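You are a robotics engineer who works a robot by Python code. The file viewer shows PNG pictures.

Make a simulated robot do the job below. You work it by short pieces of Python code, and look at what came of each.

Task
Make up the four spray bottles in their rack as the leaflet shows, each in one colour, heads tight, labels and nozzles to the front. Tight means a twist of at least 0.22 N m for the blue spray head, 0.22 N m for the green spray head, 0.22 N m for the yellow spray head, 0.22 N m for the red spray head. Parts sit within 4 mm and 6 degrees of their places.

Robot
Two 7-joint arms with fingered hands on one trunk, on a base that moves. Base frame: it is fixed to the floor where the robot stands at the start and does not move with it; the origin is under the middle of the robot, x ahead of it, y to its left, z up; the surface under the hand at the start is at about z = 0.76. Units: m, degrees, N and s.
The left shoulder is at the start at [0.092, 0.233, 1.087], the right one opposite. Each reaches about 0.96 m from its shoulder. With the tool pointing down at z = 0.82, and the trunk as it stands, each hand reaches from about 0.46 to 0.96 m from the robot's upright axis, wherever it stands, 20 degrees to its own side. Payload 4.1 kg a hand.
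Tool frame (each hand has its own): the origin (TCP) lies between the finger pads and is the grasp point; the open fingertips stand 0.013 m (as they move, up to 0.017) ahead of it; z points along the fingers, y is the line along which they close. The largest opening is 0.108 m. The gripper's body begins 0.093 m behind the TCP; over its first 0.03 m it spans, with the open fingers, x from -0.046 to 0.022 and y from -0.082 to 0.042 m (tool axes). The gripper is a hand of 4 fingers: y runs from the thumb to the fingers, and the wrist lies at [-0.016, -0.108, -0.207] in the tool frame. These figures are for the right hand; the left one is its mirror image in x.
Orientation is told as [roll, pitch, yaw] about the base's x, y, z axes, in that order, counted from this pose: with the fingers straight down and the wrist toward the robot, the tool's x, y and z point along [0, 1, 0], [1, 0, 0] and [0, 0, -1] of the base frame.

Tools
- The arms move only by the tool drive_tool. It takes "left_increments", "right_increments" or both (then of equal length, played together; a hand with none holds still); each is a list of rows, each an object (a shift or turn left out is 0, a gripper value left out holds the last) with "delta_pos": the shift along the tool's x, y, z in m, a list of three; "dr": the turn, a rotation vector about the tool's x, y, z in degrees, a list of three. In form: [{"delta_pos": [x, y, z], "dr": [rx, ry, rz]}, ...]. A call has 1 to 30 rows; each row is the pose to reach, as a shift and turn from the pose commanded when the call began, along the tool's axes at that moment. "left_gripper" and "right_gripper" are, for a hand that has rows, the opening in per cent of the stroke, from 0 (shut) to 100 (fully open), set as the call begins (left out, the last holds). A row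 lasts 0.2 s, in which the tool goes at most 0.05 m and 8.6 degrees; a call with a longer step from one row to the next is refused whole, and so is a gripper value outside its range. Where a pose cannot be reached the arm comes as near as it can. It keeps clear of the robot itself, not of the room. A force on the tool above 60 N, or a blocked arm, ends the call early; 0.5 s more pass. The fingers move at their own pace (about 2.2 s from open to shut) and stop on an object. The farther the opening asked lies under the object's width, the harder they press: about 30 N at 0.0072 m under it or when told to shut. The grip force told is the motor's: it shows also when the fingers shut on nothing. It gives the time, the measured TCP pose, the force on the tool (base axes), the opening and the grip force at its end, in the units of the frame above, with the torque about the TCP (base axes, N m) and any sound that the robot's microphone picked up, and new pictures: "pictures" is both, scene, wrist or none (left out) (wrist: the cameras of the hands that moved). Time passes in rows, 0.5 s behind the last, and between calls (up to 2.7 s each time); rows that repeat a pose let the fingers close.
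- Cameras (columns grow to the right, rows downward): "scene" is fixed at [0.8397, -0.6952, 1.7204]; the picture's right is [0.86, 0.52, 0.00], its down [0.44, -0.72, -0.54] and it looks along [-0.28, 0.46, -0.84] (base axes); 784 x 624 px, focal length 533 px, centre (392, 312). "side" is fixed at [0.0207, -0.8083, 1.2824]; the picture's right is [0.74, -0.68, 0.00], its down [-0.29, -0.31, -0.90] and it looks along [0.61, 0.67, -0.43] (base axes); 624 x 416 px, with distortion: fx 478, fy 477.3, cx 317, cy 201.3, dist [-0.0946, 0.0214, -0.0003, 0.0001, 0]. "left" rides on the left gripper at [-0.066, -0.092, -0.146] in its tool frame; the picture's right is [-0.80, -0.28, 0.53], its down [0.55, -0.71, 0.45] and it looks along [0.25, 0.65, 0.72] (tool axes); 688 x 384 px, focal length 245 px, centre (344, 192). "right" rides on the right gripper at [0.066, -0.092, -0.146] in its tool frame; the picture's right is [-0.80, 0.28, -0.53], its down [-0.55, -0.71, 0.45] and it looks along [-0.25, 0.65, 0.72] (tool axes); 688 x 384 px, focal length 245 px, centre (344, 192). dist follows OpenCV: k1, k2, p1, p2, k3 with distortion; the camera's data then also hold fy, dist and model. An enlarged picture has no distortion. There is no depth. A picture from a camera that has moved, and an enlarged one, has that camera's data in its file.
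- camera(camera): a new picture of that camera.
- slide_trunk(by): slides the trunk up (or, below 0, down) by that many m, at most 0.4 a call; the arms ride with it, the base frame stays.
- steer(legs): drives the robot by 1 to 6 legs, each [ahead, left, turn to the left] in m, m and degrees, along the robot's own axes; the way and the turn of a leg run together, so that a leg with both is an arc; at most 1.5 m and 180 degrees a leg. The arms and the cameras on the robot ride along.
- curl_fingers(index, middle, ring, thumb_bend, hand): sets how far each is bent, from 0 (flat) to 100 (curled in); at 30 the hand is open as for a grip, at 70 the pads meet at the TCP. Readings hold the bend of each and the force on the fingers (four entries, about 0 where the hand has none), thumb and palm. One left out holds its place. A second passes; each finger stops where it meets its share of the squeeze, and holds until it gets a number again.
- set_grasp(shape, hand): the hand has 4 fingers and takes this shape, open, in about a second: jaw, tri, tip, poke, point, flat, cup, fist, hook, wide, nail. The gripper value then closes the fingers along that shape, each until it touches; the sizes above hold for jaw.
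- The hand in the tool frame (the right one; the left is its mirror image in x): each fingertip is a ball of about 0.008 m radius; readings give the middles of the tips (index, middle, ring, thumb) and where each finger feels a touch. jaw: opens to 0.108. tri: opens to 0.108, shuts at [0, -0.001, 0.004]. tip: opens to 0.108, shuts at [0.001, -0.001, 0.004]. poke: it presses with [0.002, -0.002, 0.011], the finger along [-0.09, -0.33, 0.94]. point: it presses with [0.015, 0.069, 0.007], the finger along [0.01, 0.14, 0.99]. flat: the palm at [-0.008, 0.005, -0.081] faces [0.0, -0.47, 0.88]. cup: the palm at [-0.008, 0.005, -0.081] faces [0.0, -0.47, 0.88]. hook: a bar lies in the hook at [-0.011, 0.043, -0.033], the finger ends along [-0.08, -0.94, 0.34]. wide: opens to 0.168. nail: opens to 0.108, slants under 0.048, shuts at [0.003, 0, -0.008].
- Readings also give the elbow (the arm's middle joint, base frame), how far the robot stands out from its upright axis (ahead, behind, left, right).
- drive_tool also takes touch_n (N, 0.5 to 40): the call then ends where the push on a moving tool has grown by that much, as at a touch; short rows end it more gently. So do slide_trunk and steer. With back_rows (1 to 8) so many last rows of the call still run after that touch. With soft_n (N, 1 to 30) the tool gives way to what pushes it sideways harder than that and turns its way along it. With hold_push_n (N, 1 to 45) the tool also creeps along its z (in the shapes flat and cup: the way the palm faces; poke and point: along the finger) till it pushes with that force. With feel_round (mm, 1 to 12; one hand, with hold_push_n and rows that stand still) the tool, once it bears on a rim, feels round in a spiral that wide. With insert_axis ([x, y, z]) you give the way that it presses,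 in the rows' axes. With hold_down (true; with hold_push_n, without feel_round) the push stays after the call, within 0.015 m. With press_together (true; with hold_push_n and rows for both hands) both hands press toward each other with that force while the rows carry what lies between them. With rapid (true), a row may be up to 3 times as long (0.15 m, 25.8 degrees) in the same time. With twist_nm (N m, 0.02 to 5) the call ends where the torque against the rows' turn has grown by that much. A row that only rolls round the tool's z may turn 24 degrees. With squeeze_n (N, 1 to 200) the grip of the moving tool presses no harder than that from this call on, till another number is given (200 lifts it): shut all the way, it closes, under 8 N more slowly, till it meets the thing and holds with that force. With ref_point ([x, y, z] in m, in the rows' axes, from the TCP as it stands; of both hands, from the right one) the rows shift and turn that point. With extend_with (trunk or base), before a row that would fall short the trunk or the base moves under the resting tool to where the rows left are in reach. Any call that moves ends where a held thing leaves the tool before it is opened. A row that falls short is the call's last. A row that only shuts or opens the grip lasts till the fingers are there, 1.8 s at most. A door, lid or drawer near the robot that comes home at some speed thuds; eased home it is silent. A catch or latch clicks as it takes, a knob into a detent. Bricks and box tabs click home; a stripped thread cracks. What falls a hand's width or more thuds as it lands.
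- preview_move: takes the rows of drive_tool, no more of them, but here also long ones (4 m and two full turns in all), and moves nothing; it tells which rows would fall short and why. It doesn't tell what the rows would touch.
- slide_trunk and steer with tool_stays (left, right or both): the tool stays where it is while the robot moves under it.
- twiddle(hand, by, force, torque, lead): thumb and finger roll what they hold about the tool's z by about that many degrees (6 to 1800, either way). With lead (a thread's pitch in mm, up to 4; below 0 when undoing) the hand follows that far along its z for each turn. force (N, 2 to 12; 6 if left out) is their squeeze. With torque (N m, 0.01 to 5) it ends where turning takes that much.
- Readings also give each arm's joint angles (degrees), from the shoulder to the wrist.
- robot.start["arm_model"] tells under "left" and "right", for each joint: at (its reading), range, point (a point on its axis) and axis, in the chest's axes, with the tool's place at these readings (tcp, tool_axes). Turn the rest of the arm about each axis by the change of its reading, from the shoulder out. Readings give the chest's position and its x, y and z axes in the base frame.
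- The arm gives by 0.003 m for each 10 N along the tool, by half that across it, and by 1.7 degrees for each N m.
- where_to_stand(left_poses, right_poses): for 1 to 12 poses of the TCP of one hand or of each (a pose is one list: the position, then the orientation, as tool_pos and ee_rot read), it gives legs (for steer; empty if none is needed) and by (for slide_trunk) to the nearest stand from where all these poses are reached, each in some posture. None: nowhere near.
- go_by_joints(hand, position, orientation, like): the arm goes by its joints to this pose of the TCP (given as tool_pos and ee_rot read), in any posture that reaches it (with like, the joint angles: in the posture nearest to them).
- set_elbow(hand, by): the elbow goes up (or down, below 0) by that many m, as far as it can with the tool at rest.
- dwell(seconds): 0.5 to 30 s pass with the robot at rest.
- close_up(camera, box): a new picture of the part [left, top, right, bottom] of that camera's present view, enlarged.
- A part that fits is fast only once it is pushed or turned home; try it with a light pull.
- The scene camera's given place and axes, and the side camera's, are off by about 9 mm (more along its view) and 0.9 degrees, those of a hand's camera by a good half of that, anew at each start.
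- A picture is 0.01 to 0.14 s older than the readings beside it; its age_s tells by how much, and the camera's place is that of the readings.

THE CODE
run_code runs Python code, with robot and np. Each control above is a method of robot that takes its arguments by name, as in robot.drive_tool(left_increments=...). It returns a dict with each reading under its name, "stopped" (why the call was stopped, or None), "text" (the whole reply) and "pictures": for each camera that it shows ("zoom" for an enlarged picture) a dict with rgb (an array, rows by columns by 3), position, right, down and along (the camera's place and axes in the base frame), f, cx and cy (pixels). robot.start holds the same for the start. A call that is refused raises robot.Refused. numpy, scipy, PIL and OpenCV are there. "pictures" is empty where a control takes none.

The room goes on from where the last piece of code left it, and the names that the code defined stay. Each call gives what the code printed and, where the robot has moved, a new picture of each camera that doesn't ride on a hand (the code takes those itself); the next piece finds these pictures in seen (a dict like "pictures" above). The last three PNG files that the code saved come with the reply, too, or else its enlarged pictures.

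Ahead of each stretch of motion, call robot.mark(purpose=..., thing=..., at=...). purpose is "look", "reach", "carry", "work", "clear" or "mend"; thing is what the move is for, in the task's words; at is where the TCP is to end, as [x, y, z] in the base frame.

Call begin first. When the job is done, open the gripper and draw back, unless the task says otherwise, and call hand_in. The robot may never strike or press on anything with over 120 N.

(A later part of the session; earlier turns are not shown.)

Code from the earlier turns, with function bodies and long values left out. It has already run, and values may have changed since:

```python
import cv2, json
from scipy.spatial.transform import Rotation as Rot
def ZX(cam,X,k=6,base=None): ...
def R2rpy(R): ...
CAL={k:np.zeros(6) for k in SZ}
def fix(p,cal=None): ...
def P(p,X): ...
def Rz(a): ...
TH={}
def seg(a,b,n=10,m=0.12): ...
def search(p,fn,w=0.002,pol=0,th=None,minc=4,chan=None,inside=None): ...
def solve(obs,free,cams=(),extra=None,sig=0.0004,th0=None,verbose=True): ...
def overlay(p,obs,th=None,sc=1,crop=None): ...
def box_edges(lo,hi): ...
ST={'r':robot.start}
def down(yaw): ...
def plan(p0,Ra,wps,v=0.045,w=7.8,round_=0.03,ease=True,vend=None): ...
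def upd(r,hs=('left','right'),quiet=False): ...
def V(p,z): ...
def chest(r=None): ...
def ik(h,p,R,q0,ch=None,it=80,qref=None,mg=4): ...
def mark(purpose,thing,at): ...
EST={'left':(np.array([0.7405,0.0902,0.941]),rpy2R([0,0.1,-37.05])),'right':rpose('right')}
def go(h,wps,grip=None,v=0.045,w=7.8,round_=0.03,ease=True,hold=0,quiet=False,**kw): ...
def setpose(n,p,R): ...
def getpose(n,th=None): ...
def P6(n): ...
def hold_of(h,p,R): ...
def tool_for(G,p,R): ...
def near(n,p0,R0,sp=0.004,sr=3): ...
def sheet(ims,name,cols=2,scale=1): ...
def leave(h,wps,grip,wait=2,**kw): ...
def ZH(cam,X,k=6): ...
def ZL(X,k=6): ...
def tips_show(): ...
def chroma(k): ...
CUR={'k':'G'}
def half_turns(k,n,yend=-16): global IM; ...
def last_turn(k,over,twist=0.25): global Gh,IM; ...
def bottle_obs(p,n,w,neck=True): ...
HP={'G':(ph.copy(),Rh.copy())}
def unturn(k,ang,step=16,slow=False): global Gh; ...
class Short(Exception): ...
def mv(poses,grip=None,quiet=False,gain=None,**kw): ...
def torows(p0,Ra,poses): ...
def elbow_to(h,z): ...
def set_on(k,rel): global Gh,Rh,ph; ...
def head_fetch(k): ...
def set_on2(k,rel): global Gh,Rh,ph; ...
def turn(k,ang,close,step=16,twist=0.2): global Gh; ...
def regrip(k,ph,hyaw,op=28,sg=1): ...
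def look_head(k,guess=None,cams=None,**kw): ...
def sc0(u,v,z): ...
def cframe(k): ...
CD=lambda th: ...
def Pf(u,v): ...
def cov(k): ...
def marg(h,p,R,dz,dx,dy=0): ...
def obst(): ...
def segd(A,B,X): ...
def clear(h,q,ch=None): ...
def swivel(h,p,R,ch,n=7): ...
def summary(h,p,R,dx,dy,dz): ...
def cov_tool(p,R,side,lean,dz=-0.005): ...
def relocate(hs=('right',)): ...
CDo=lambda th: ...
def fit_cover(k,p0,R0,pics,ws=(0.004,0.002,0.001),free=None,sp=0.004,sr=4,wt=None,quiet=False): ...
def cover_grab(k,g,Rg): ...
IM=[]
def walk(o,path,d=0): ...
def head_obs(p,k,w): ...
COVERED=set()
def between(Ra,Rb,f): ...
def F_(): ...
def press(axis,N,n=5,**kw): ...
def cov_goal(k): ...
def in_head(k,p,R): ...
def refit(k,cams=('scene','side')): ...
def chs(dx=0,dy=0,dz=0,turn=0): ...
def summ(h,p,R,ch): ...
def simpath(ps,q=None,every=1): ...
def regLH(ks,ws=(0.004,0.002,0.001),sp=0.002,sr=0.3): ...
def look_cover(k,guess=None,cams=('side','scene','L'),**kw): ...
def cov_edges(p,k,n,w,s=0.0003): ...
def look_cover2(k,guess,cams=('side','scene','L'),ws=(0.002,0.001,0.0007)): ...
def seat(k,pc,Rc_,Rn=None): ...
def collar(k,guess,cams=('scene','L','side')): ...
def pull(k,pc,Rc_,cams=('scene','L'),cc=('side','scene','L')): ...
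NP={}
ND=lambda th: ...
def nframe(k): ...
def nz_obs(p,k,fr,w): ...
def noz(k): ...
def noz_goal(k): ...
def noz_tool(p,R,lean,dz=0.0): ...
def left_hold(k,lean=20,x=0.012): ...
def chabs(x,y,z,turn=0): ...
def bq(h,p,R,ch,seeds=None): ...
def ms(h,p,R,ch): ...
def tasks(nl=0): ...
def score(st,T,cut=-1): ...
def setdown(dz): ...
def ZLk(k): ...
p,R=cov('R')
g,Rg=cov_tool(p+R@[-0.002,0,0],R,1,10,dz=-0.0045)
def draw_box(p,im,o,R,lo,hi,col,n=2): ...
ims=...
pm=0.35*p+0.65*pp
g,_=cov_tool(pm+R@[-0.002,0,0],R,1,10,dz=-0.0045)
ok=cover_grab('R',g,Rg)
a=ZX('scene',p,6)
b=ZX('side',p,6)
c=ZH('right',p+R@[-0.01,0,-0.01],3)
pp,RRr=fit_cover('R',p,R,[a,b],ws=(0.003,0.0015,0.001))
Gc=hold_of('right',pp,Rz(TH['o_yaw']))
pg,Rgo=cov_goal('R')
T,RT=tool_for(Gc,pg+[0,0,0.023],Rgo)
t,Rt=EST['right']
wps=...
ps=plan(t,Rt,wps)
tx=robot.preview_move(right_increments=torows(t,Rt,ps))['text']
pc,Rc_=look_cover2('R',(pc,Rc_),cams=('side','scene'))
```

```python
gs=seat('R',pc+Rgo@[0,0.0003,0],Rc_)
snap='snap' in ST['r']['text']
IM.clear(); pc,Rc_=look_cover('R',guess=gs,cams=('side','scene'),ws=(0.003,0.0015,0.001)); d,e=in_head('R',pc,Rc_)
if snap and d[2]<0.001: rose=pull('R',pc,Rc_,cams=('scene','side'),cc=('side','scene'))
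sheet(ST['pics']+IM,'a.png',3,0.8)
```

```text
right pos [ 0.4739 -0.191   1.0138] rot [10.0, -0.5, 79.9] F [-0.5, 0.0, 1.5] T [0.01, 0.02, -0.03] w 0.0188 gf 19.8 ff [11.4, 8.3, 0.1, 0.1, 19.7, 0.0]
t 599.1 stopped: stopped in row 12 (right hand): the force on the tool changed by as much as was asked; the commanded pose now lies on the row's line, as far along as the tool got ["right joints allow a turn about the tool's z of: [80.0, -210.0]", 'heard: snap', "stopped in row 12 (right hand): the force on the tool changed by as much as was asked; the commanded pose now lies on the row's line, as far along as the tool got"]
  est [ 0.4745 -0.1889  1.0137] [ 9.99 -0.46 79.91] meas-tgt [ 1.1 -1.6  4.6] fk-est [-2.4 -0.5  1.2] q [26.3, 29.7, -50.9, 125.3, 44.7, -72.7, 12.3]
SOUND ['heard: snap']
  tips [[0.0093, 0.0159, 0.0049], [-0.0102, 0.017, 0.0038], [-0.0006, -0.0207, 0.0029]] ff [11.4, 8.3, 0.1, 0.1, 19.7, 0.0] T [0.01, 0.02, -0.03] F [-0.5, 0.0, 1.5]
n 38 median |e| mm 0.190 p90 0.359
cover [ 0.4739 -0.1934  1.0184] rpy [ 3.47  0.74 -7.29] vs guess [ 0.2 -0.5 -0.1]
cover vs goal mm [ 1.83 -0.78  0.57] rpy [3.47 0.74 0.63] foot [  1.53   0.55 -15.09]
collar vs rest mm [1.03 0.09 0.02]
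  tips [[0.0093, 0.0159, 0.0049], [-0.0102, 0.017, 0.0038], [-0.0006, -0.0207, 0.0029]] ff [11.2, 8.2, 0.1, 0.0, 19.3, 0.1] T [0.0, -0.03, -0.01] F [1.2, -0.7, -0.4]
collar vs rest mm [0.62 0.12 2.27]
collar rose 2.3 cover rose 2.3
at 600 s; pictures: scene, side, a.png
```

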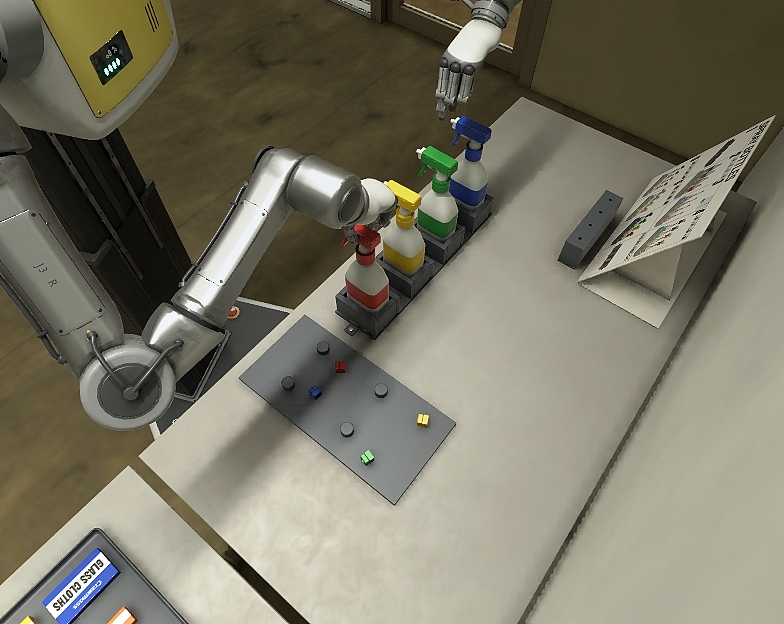

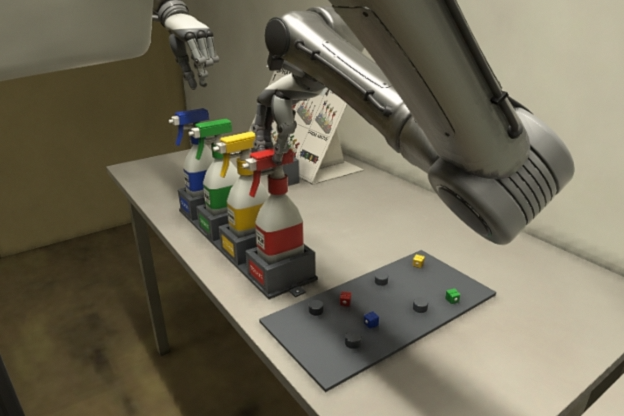

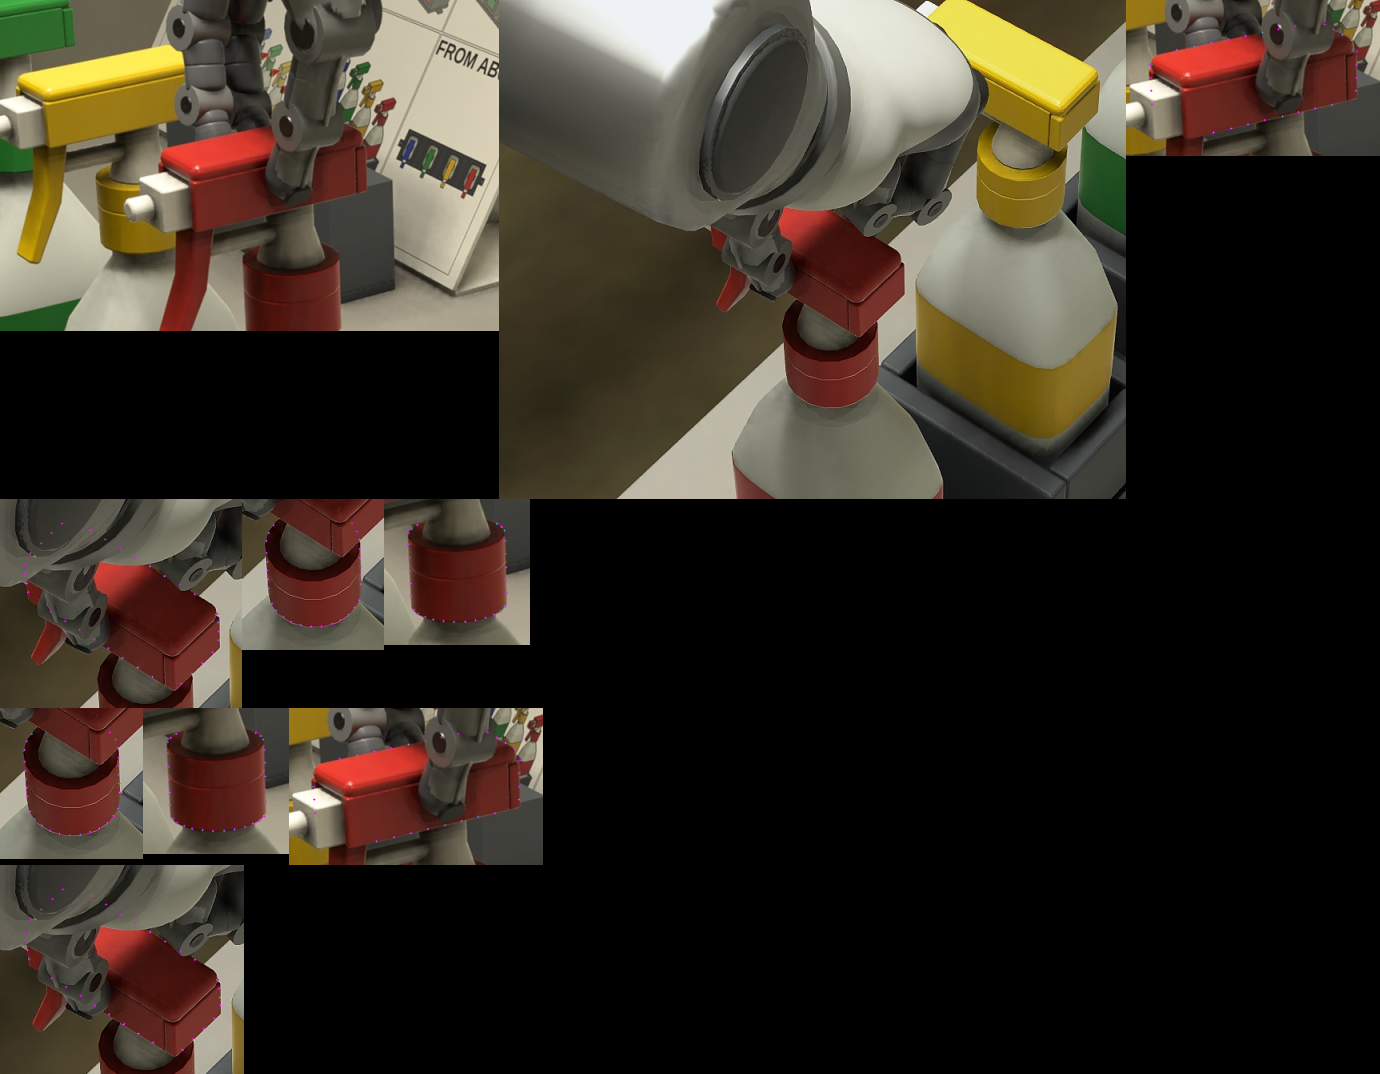

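```python
t,Rt=EST['right']; r=mv({'right':[(t+[-0.0003,0,-0.0018],Rt),(t+[-0.0006,0,-0.0035],Rt)]},gain=0,quiet=True); tips_show()
t,Rt=EST['right']; top=t+[0.0,-0.008,0.055]
mark('clear','red cover',top)
r=leave('right',[(t+[0,0,0.035],Rt),(top,Rt)],38,wait=2,v=0.03)
mark('reach','red nozzle',noz_tool(*noz('R'),0,0.0015)[0])
r=upd(robot.set_grasp(shape='tip',hand='right'),quiet=True); print(r['right_fingertips'],r['left_fingertips'])
IM.clear(); CUR['k']='R'; pc,Rc_=look_cover('R',guess=cov_goal('R'),cams=('side','scene'),ws=(0.003,0.0015,0.001)); in_head('R',pc,Rc_); collar('R',HP['R'],('scene','side'))
setpose('kR',*cov_goal('R')); COVERED.add('R')
print(CAL['left'],CAL['right'],CAL['L'])
sheet(ST['pics']+IM,'a.png',3,0.8)
```

```text
tips [[0.0093, 0.0159, 0.0049], [-0.0102, 0.017, 0.0038], [-0.0006, -0.0207, 0.0029]] ff [11.2, 8.3, 0.0, 0.0, 19.3, 0.0] T [-0.01, -0.01, 0.02] F [0.1, -0.5, -0.5]
right pos [ 0.4722 -0.1984  1.0685] rot [10.1, -0.5, 79.8] F [0.2, 0.0, -0.2] T [0.04, 0.0, -0.01] w 0.0399 gf 0.0 ff [0.0, 0.1, 0.0, 0.1, 0.0, 0.0]
t 603.6 stopped: None ["right joints allow a turn about the tool's z of: [60.0, -220.0]"]
  est [ 0.4736 -0.1972  1.0687] [ 9.99 -0.47 79.9 ] meas-tgt [-1.7 -1.8 -0.2] fk-est [-3.7 -0.9  0.7] q [29.8, 31.6, -47.8, 131.7, 48.9, -78.1, 17.2]
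[[0.0012, 0.0618, 0.0023], [-0.0085, -0.0043, -0.0492], [-0.0269, -0.0071, -0.0602], [-0.0064, -0.0614, 0.0018]] [[-0.0002, 0.0213, 0.0044], [0.0099, -0.0051, -0.0517], [0.0274, -0.0077, -0.0594], [0.0013, -0.0226, 0.003]]
n 52 median |e| mm 0.249 p90 0.476
cover [ 0.4731 -0.1931  1.0181] rpy [ 2.52  0.7  -7.41] vs guess [ 0.9 -0.7  0.2]
cover vs goal mm [ 0.94 -0.57  0.25] rpy [2.52 0.7  0.52] foot [  0.66   0.4  -15.43]
collar vs rest mm [ 0.28  0.07 -0.11]
[-0.      0.0016 -0.0003 -0.002  -0.0061  0.0075] [ 0.0006 -0.0013  0.0112  0.0051  0.0004 -0.0069] [-0.0003 -0.0004 -0.0006 -0.0051 -0.0071  0.0118]
at 604 s; pictures: scene, side, a.png
```

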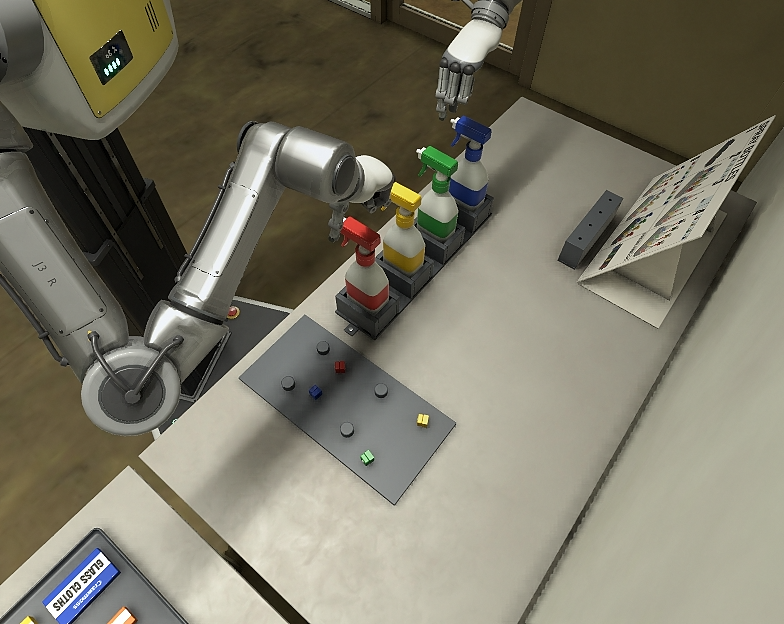

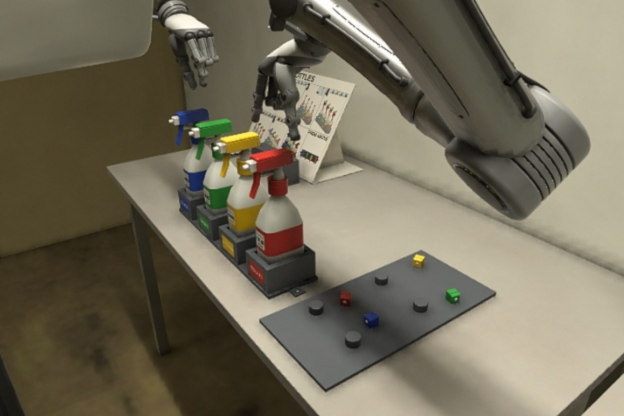

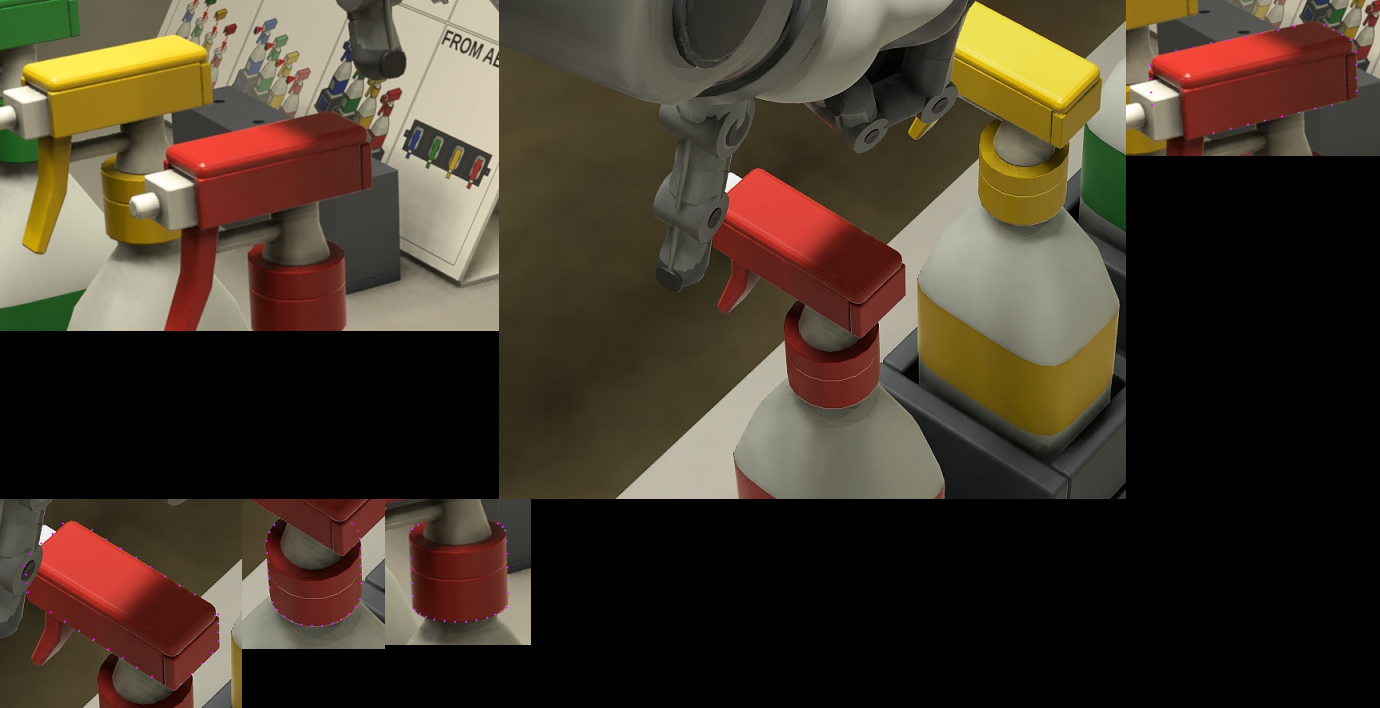

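```python
def simp(h,ps,q=None,every=1):
    q=np.array(ST['r'][h+'_joint angles'] if q is None else q,float); ch=chest()
    for i,(p_,R_) in enumerate(ps):
        q,e,el=ik(h,p_,R_,q,ch,it=25,qref=q,mg=1)
        if i%every==0 or i==len(ps)-1: print(h[0],p_.round(3),q.round(0),round(e,4),el.round(2),round(clear(h,q,ch),3))
    return q
def noz_tool(p,R,lean=0,dz=0.0015,dx=0.002):
    Rt=R@Rot.from_euler('y',lean,degrees=True).as_matrix()@down(90)
    return p+R@[dx,0,dz]-Rt@[0.0,-0.0006,0.0037],Rt
def both(pl,pr):
    n=max(len(pl),len(pr)); pl=pl+[pl[-1]]*(n-len(pl)); pr=pr+[pr[-1]]*(n-len(pr))
    return robot.preview_move(left_increments=torows(*EST['left'],pl),right_increments=torows(*EST['right'],pr))['text']
g,Rg=noz_tool(*noz('R')); gl,Rl=left_hold('R')
t,Rt=EST['right']; tl,Rtl=EST['left']
pr=plan(t,Rt,[(np.array([0.50,-0.325,1.04]),between(Rt,Rg,0.4)),(g+[0,-0.005,0.11],Rg),(g+[0,0,0.03],Rg)])
pl=[EST['left']]*2+plan(tl,Rtl,[(gl+[0.012,0.05,0.07],between(Rtl,Rl,0.85)),(gl+[0.004,0,0.035],Rl)])
print(len(pr),len(pl),both(pl,pr)[:200]); q=simp('right',pr+[(g,Rg)],every=3); ql=simp('left',pl+[(gl,Rl)],every=2)
for m,c,q_,el in [x for x in [(0,0,*bq('left',gl,Rl,chest())[1:])]]: print(q_.round(0),el.round(2))
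```

```text
10 11 every row is in reach
left fingertips at the last pose, as now bent (base frame): [[0.494, -0.217, 1.043], [0.526, -0.196, 1.093], [0.545, -0.195, 1.095], [0.502, -0.175, 1.044]]
right fingertips at t
r [ 0.478 -0.217  1.064] [ 29.  35. -46. 132.  53. -76.  12.] 0.0 [ 0.43 -0.64  1.15] 0.161
r [ 0.501 -0.325  1.023] [ 24.  49. -41. 129.  73. -69. -21.] 0.0 [ 0.41 -0.74  1.19] 0.192
r [ 0.51  -0.341  0.901] [ 24.  45. -50. 112.  77. -67. -57.] 0.0 [ 0.41 -0.71  1.17] 0.137
r [ 0.51  -0.338  0.813] [ 23.  38. -54.  97.  76. -63. -69.] 0.0 [ 0.4  -0.68  1.14] 0.126
r [ 0.51  -0.338  0.783] [ 23.  36. -55.  92.  76. -61. -73.] 0.0 [ 0.39 -0.67  1.13] 0.133
l [0.496 0.079 1.098] [ 59.  71. -68.  98. 138. -63. -85.] 0.0 [0.2  0.3  1.39] 0.155
l [0.497 0.061 1.097] [ 60.  69. -69. 100. 136. -62. -81.] 0.0 [0.21 0.29 1.39] 0.154
l [ 0.501 -0.013  1.091] [ 66.  62. -75. 104. 129. -59. -68.] 0.0 [0.26 0.27 1.39] 0.158
l [ 0.505 -0.091  1.085] [ 72.  52. -80. 104. 125. -59. -55.] 0.0 [0.32 0.23 1.39] 0.157
l [ 0.504 -0.164  1.068] [ 75.  40. -84. 101. 122. -59. -47.] 0.0 [0.37 0.17 1.38] 0.141
l [ 0.499 -0.196  1.046] [ 75.  35. -85.  98. 121. -59. -45.] 0.0 [0.39 0.14 1.37] 0.126
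l [ 0.495 -0.196  1.011] [ 73.  33. -87.  96. 119. -57. -47.] 0.0 [0.39 0.13 1.35] 0.094
[ 58.  31. -67.  97. 103. -73. -40.] [0.35 0.13 1.26]
at 604 s; pictures: scene, side
```

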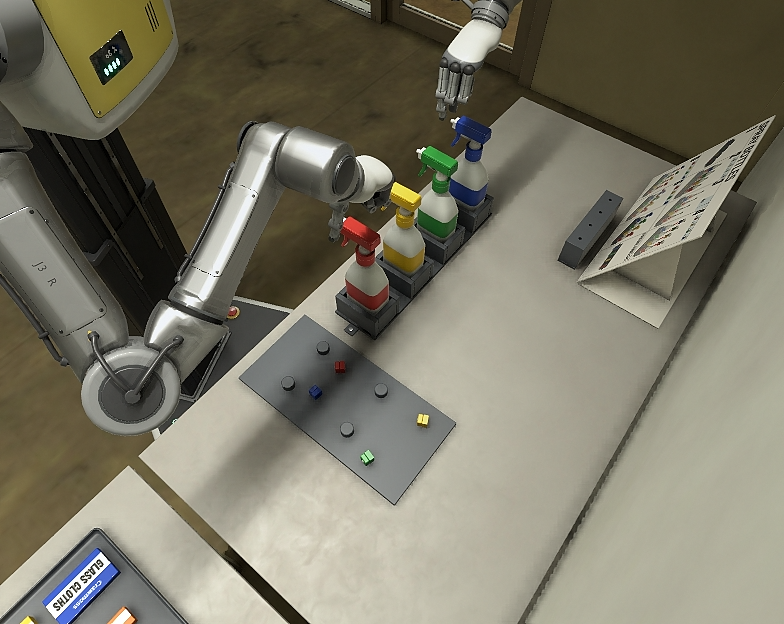

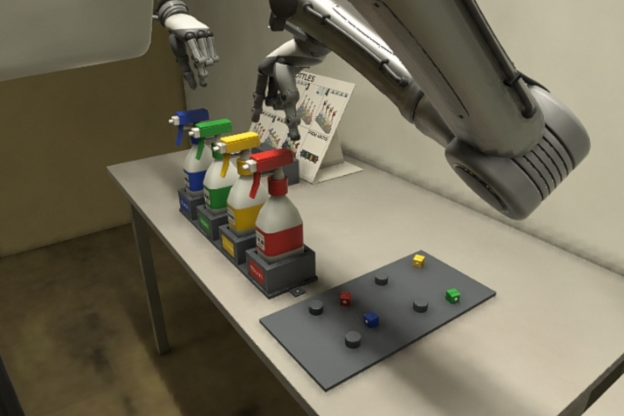

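```python
mark('reach','red nozzle',g)
r=mv({'left':pl,'right':pr},{'left':39,'right':30})
def fit_noz(k,p0,R0,pics,ws=(0.003,0.0015,0.0007),free=None,sp=0.004,sr=4,wt=None,quiet=False):
    setpose('o',p0,R0)
    for w in ws:
        O=[]
        for p in pics:
            for o in nz_obs(p,k,lambda th:getpose('o',th),w): o['s']=(wt or {}).get(p['cam'],0.0003); O.append(o)
        solve([o for o in O if len(o['idx'])],free or P6('o'),extra=near('o',p0,R0,sp,sr),verbose=(w==ws[-1] and not quiet))
    p,R=getpose('o'); IM.extend([overlay(q,O,crop=30) for q in pics])
    if not quiet: print('nozzle',p,'rpy',Rot.from_matrix(R).as_euler('xyz',degrees=True).round(2),'vs guess',((p-p0)*1000).round(1))
    return p,R
IM.clear(); p,R=noz('R')
c=ZH('right',p,5); pn,Rn=fit_noz('R',p,R,[c],free=['o_x','o_y','o_yaw'])
s_=ZX('side',p,8); fit_noz('R',p,R,[s_],free=['o_x','o_y','o_yaw'])
cl=ZH('left',cov_goal('R')[0]+[-0.01,0,-0.01],2.5); pcl,Rcl=fit_cover('R',*cov_goal('R'),[cl],free=['o_x','o_y','o_yaw'],ws=(0.005,0.003,0.0015,0.001))
sheet([c,s_,cl,ZX('side',gl,5),ZX('scene',gl,6)]+IM,'a.png',3,0.8)
```

```text
left pos [ 0.4983 -0.1976  1.0468] rot [-20.0, 0.0, -97.8] F [0.4, -0.5, -0.1] T [0.04, -0.03, 0.01] w 0.0406 gf 0.0 ff [0.1, 0.0, 0.1, 0.0, 0.0, 0.1]
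right pos [ 0.5099 -0.3402  0.8127] rot [0.3, 0.2, 124.8] F [0.4, -0.7, -0.4] T [-0.03, -0.03, -0.01] w 0.0322 gf 0.1 ff [0.0, 0.1, 0.1, 0.0, 0.1, 0.0]
t 607.8 stopped: None ["left joints allow a turn about the tool's z of: [150.0, -30.0]", "right joints allow a turn about the tool's z of: [110.0, -70.0]"]
  est [ 0.4992 -0.1968  1.0462] [-19.98   0.04 -97.91] meas-tgt [-0.3 -1.2  0.2] fk-est [-2.6 -0.4  2.3] q [75.3, 35.3, -85.4, 99.2, 120.4, -57.9, -44.2]
  est [ 0.5103 -0.3385  0.8131] [  0.12   0.09 124.98] meas-tgt [-0.2 -2.2 -0.7] fk-est [-1.3 -0.2  2. ] q [23.3, 39.1, -55.1, 98.1, 75.7, -61.8, -67.2]
n 29 median |e| mm 0.135 p90 0.305
nozzle [ 0.5091 -0.3383  0.7782] rpy [ 0.    0.   34.39] vs guess [-0.   0.9  0. ]
n 35 median |e| mm 0.092 p90 0.334
nozzle [ 0.5095 -0.3388  0.7782] rpy [ 0.    0.   34.58] vs guess [0.3 0.4 0. ]
n 25 median |e| mm 0.171 p90 0.301
cover [ 0.472  -0.1906  1.0178] rpy [ 0.    0.   -7.22] vs guess [-0.2  1.8  0. ]
at 608 s; pictures: scene, side, a.png
```

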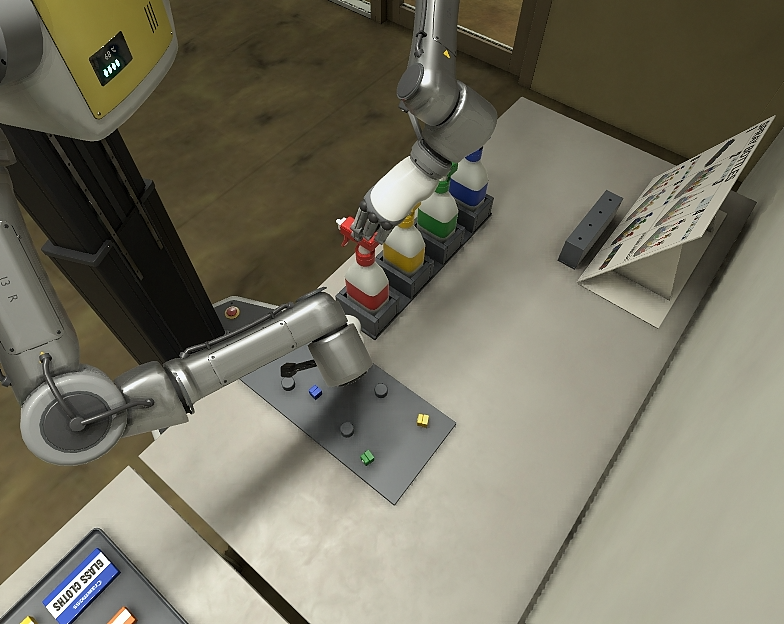

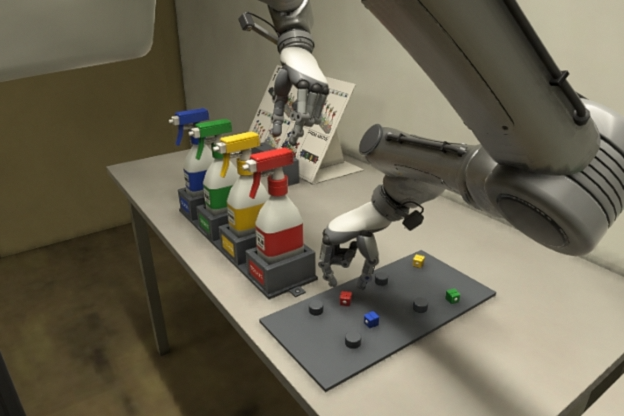

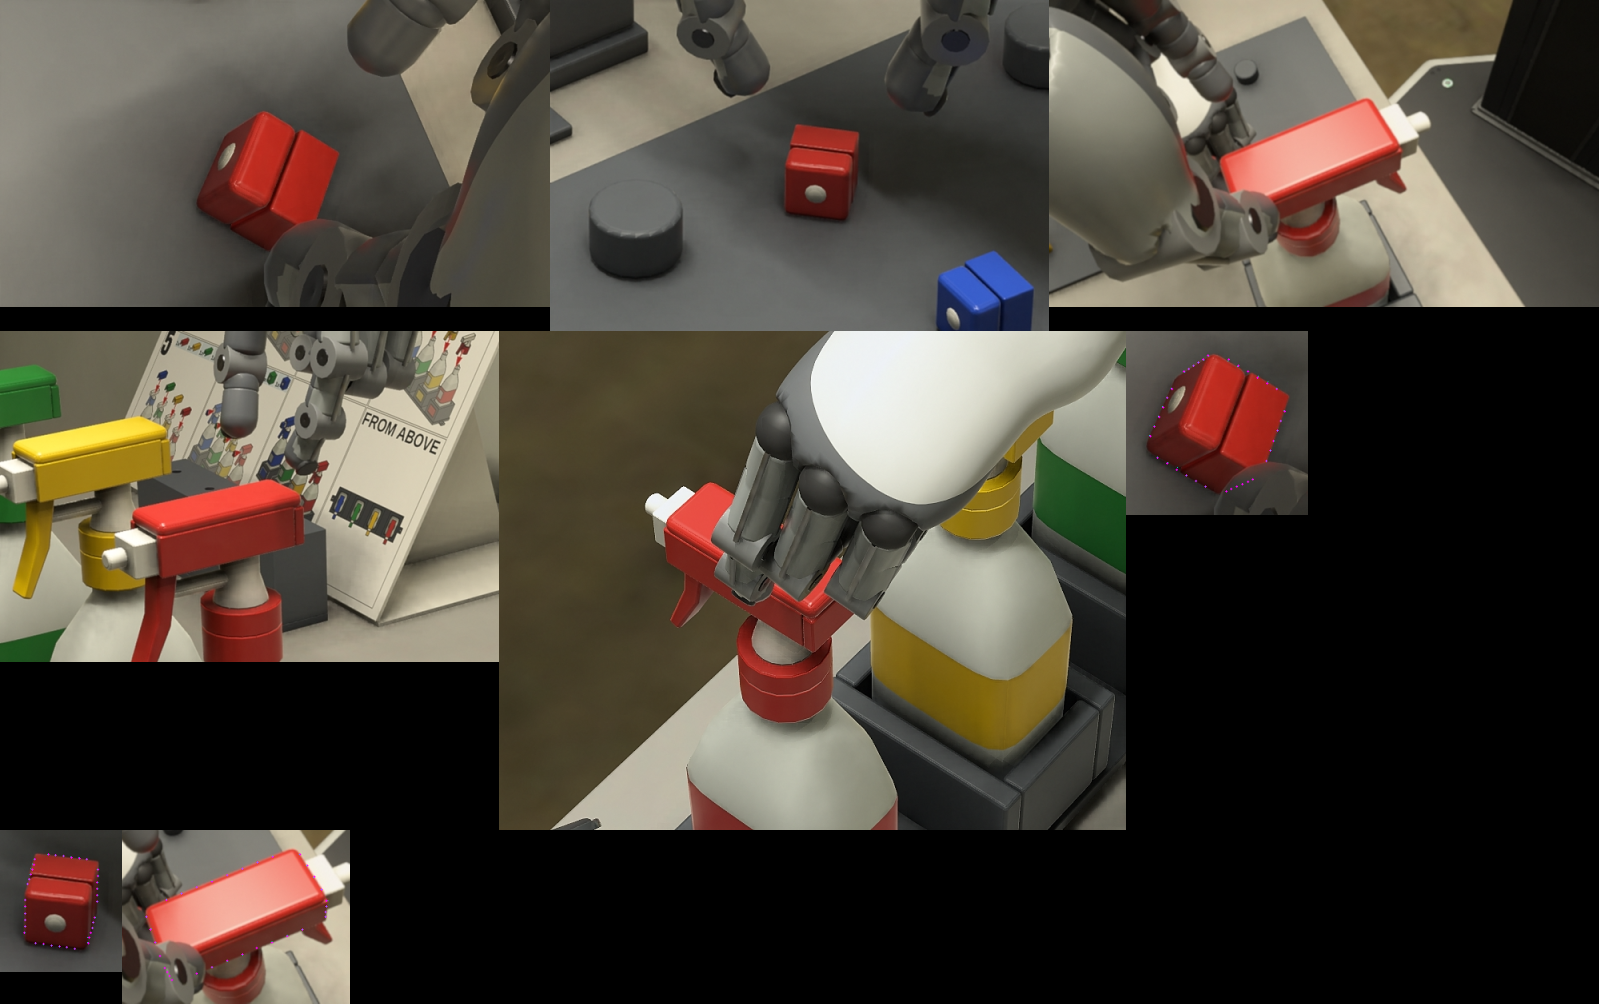

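```python
g,_=noz_tool(0.3*p+0.7*pn,R); Rg=EST['right'][1]
gl2=gl+0.8*V(pcl-cov_goal('R')[0],0); Rl=EST['left'][1]
pr=plan(*EST['right'],[(g,Rg)],v=0.02); pl=plan(*EST['left'],[(gl2+[0,0,0.012],Rl),(gl2,Rl)],v=0.02,round_=0.01)
r=mv({'left':pl,'right':pr})
def tipsw(h):
    t,Rt=EST[h]; T=np.array(ST['r'][h+'_fingertips'])[[0,3]]; return t+T@Rt.T
def draw_tips(q,h):
    im=q['rgb'].copy()
    for X in tipsw(h):
        u,v=P(q,X)[0]; rr=0.008*q['f']/((X-q['position'])@q['along']); cv2.circle(im,(int(u),int(v)),int(rr),(255,0,255),1)
    return im
print(tipsw('right'),tipsw('left'))
s_=ZX('side',p,9); c=ZH('right',p,5); cl=ZH('left',gl,4); s2=ZX('side',gl,7)
sheet([draw_tips(s_,'right'),draw_tips(c,'right'),draw_tips(s2,'left'),draw_tips(cl,'left')],'a.png',2)
```

```text
left pos [ 0.4943 -0.1956  1.0121] rot [-20.0, -0.1, -97.8] F [0.0, -0.1, -0.6] T [0.0, 0.02, -0.02] w 0.0406 gf 0.0 ff [0.0, 0.0, 0.1, 0.0, 0.1, 0.0]
right pos [ 0.5097 -0.3372  0.7856] rot [0.3, 0.2, 124.8] F [-0.6, 0.1, -0.4] T [0.01, 0.0, -0.02] w 0.0322 gf 0.0 ff [0.0, 0.0, 0.0, 0.0, 0.1, 0.0]
t 608.9 stopped: None ["left joints allow a turn about the tool's z of: [140.0, -30.0]", "right joints allow a turn about the tool's z of: [110.0, -70.0]"]
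  est [ 0.495  -0.1949  1.0113] [-19.99   0.04 -97.91] meas-tgt [-0.7 -0.9  1. ] fk-est [-2.6 -1.1  2.9] q [72.2, 33.8, -86.4, 97.2, 118.0, -57.0, -45.9]
  est [ 0.5103 -0.3371  0.7836] [  0.15   0.1  124.96] meas-tgt [-0.6 -1.2  1.6] fk-est [-1.9  0.1  2.2] q [23.0, 36.6, -56.0, 92.7, 75.8, -60.1, -70.8]
[[ 0.4972 -0.3176  0.7797]
 [ 0.5255 -0.3557  0.7815]] [[ 0.4882 -0.2219  1.0069]
 [ 0.5002 -0.1664  1.0077]]
at 609 s; pictures: scene, side, a.png
```

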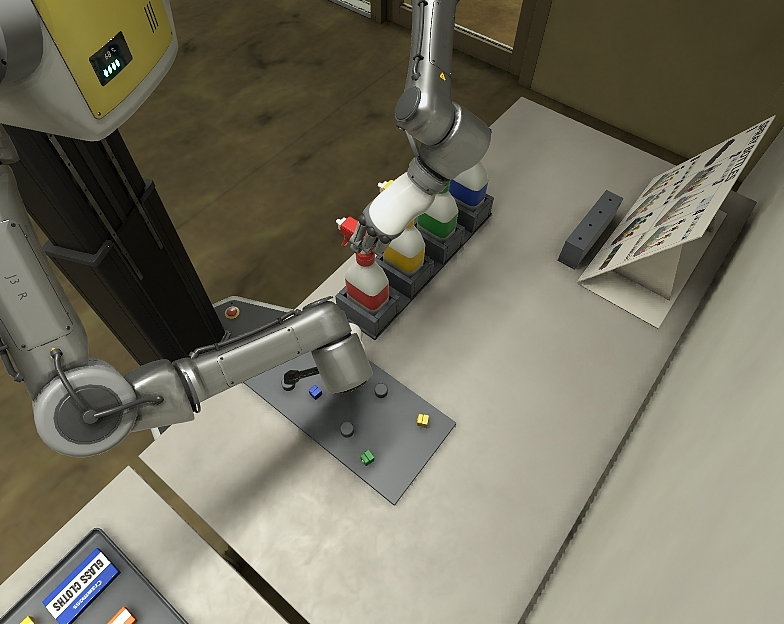

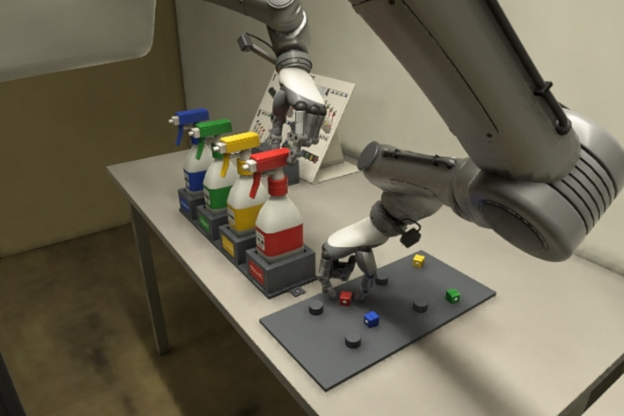

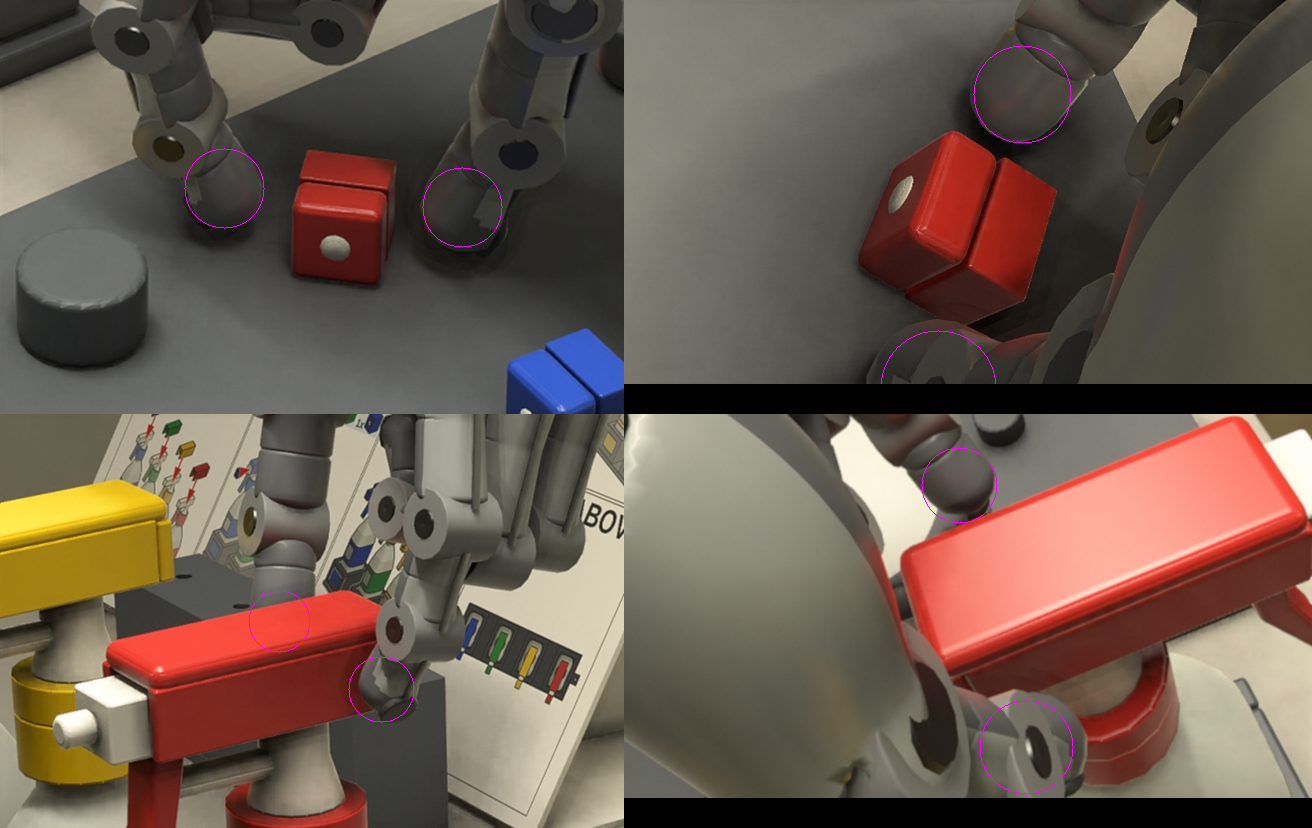

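```python
def ff():
    r=ST['r']
    for h in('left','right'): print(' ',h,'tips',[r[h+'_fingertips'][i] for i in(0,3)],'ff',r[h+'_finger forces'],'w',r[h+'_width'],'F',r[h+'_wrist_force'],'T',r[h+'_torque'])
r=mv({'left':[EST['left']]*3,'right':[EST['right']]*3},{'left':0,'right':0},squeeze_n=14,quiet=True); ff()
if min(r['left_finger forces'][4],r['right_finger forces'][4])<6: r=upd(robot.dwell(seconds=0.5),quiet=True); ff()
IM.clear()
s_=ZX('side',p,9); c=ZH('right',p,5); cl=ZH('left',gl,4); s2=ZX('side',gl+[-0.03,0,0],7)
pn,Rn=fit_noz('R',p,R,[s_,c],wt={'right':0.0006})
CUR['k']='R'; pc,Rc_=look_cover('R',guess=cov_goal('R'),cams=('side','scene'),ws=(0.003,0.0015,0.001)); in_head('R',pc,Rc_); collar('R',HP['R'],('scene','side'))
sheet([draw_tips(s_,'right'),draw_tips(c,'right'),draw_tips(s2,'left'),draw_tips(cl,'left')]+IM[:2],'a.png',2)
```

```text
left tips [[-0.001, 0.0169, 0.0039], [0.0015, -0.0204, 0.0042]] ff [13.6, 0.0, 0.1, 0.0, 13.4, 0.1] w 0.0208 F [1.0, 0.5, 0.1] T [0.02, 0.02, -0.01]
  right tips [[0.0023, 0.0118, 0.0036], [0.0007, -0.0154, 0.0031]] ff [13.8, 0.1, 0.1, 0.0, 14.1, 0.0] w 0.0128 F [-0.3, 0.5, 0.5] T [0.0, -0.01, 0.02]
n 59 median |e| mm 0.108 p90 0.369
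nozzle [ 0.5093 -0.3391  0.7774] rpy [ 0.61  0.51 41.96] vs guess [ 0.2  0.  -0.8]
n 37 median |e| mm 0.231 p90 0.495
cover [ 0.4726 -0.1933  1.0184] rpy [ 3.55 -0.09 -7.89] vs guess [ 0.4 -0.9  0.6]
cover vs goal mm [ 0.52 -0.82  0.56] rpy [ 3.55 -0.09  0.04] foot [  0.55   0.54 -15.1 ]
collar vs rest mm [-0.06  0.14  0.03]
at 611 s; pictures: scene, side, a.png
```

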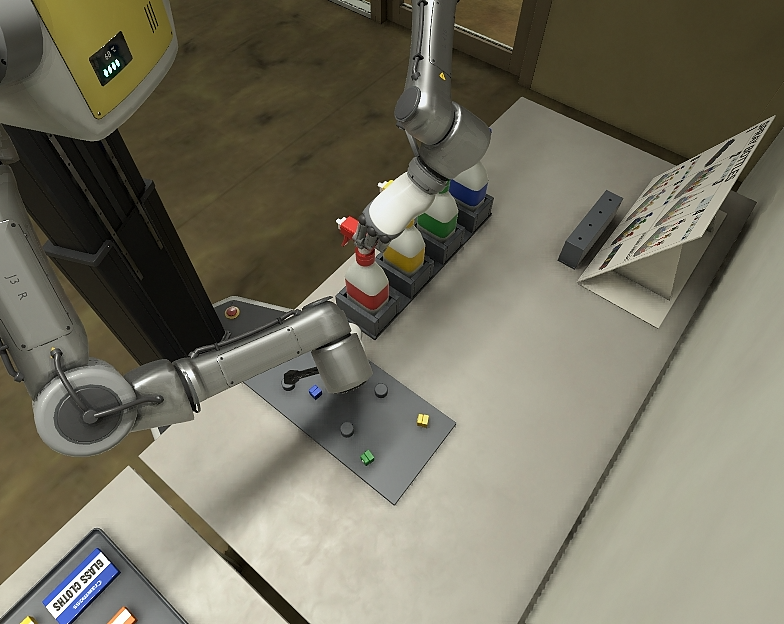

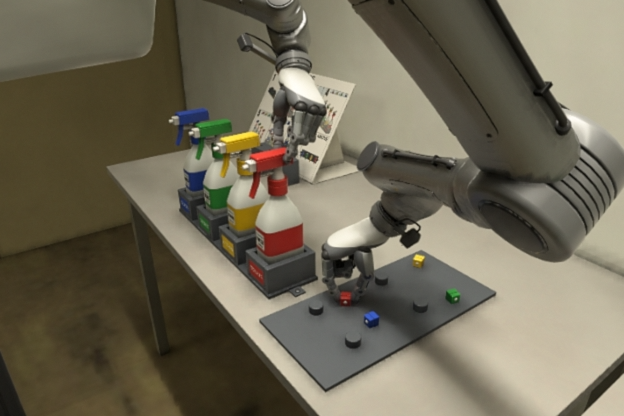

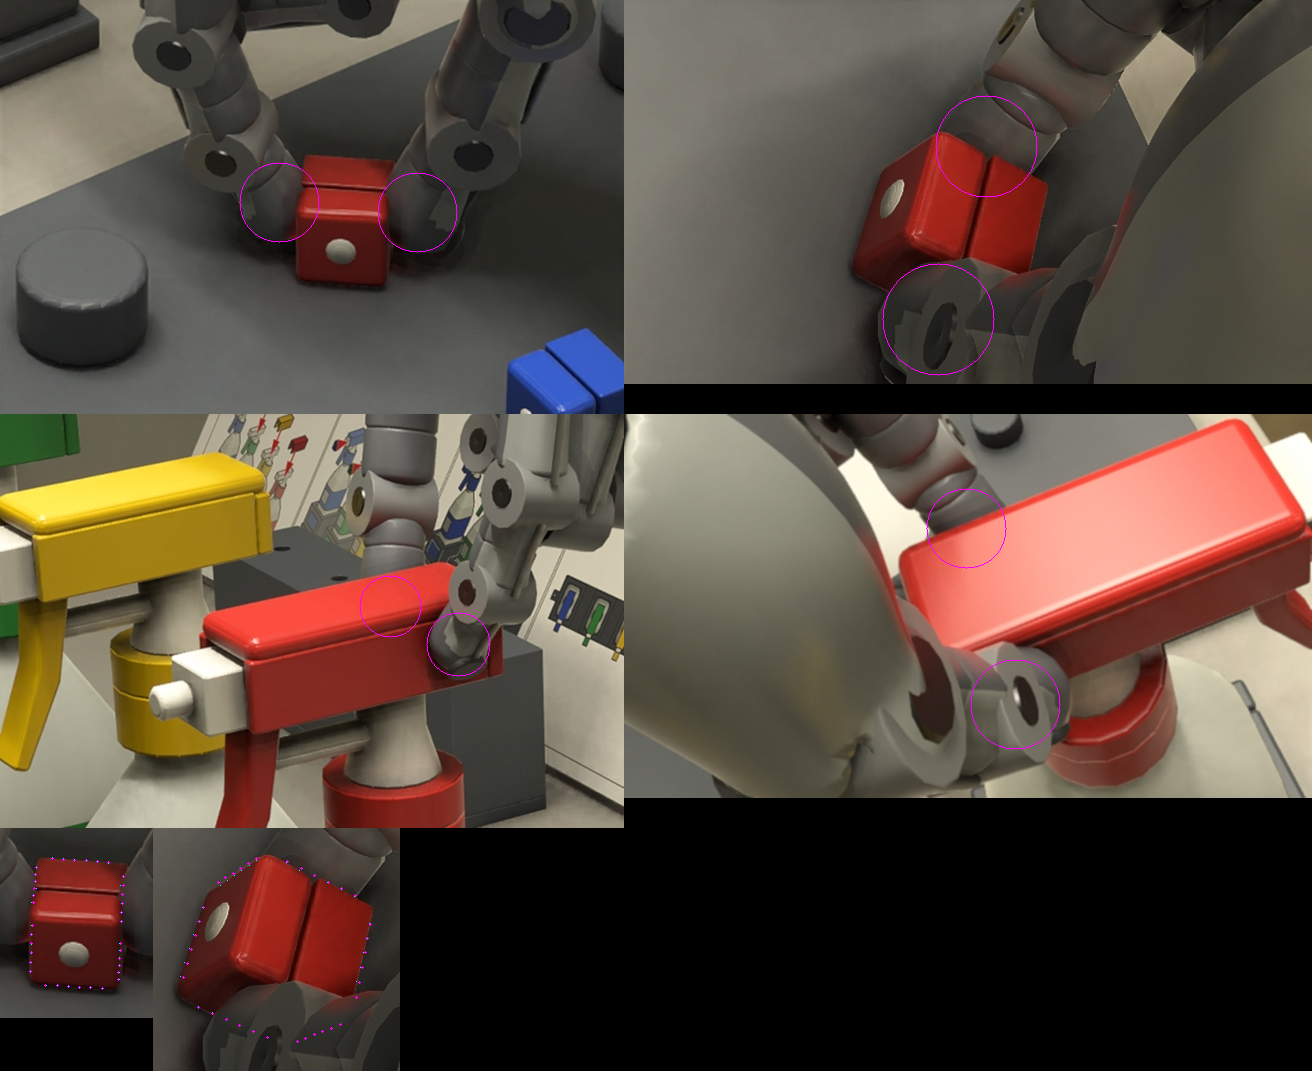

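```python
def rbox_sil(p,frame,dims,rad,n=6,th=None,m=0.12,skip=lambda ax,ot,ss:False):
    th=th or TH; o,R=frame(th); r_=rad(th); lo,hi=map(np.array,dims(th)); lo=lo+r_; hi=hi-r_; cam=fix(p)['position']; c=R.T@(cam-o); out=[]
    for ax,ot,ss in box_edges(lo,hi):
        vis=[(c[i]>hi[i]) if s else (c[i]<lo[i]) for i,s in zip(ot,ss)]
        if vis[0]!=vis[1] and not skip(ax,tuple(ot),tuple(ss)):
            def fn(th,ax=ax,ot=ot,ss=ss):
                o,R=frame(th); r_=rad(th); d=np.array(dims(th),float); d[0]+=r_; d[1]-=r_; A=d[0].copy(); outw=np.zeros(3)
                for i,s in zip(ot,ss): A[i]=d[s][i]; outw[i]=1 if s else -1
                B=A.copy(); B[ax]=d[1][ax]; e=np.eye(3)[ax]; nn=np.cross(e,R.T@(cam-o)-A); nn/=np.linalg.norm(nn); nn*=np.sign(nn@outw)
                return seg(o+R@(A+r_*nn),o+R@(B+r_*nn),n=n,m=m)
            out.append(fn)
    return out,o+R@(lo+hi)/2
TH.update(nz_L=0.019,nz_W=0.018,nz_r=0.002,nz_s=-0.0007,nz_F=0.018)
NB=lambda th:((th['nz_s'],-th['nz_W']/2,-th['nz_W']/2),(th['nz_L']/2,th['nz_W']/2,th['nz_W']/2))
NF=lambda th:((-th['nz_L']/2,-th['nz_F']/2,-th['nz_F']/2),(th['nz_s'],th['nz_F']/2,th['nz_F']/2))
def nz_obs(p,k,fr,w):
    f1,c1=rbox_sil(p,fr,NB,lambda th:0.0004,5,skip=lambda ax,ot,ss:ax!=0 and ss[0]==0)
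    f2,c2=rbox_sil(p,fr,NF,lambda th:th['nz_r'],5,m=0.08,skip=lambda ax,ot,ss:ax!=0 and ss[0]==1)
    c=fr(TH)[0]
    return [search(p,fn,w,1,chan=chroma(k),inside=c,minc=8) for fn in f1+f2]
for w in(0.001,0.0006):
    O=[o for k in 'BGYR' for q in NP[k] for o in nz_obs(q,k,nframe(k),w) if len(o['idx'])]
    solve(O,['n'+k+s for k in 'BGYR' for s in('_x','_y','_yaw')]+['nz_L','nz_W','nz_F','nz_r','nz_z'])
print({k:round(float(v),4) for k,v in TH.items() if k.startswith(('nB','nG','nY','nR','nz'))})
ims=[overlay(q,O,crop=30) for k in 'BG' for q in NP[k]]
IM.clear(); pn,Rn=fit_noz('R',pn,Rn,[s_,c],wt={'right':0.0004},ws=(0.001,0.0006))
sheet(ims+IM,'a.png',4,1.6)
```

```text
n 316 median |e| mm 0.066 p90 0.189
n 316 median |e| mm 0.064 p90 0.178
{'nz_L': 0.0188, 'nz_W': 0.0178, 'nz_H': 0.0171, 'nz_z': 0.778, 'nB_x': 0.4988, 'nB_y': -0.4081, 'nB_yaw': -13.204, 'nG_x': 0.652, 'nG_y': -0.4648, 'nG_yaw': 67.2203, 'nY_x': 0.7026, 'nY_y': -0.3519, 'nY_yaw': 18.1113, 'nR_x': 0.509, 'nR_y': -0.3392, 'nR_yaw': 35.5997, 'nz_r': 0.0026, 'nz_s': -0.0007, 'nz_F': 0.0181}
n 66 median |e| mm 0.057 p90 0.274
nozzle [ 0.509  -0.3398  0.7775] rpy [-1.48  0.15 38.74] vs guess [-0.3 -0.7  0.1]
at 611 s; pictures: a.png
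```

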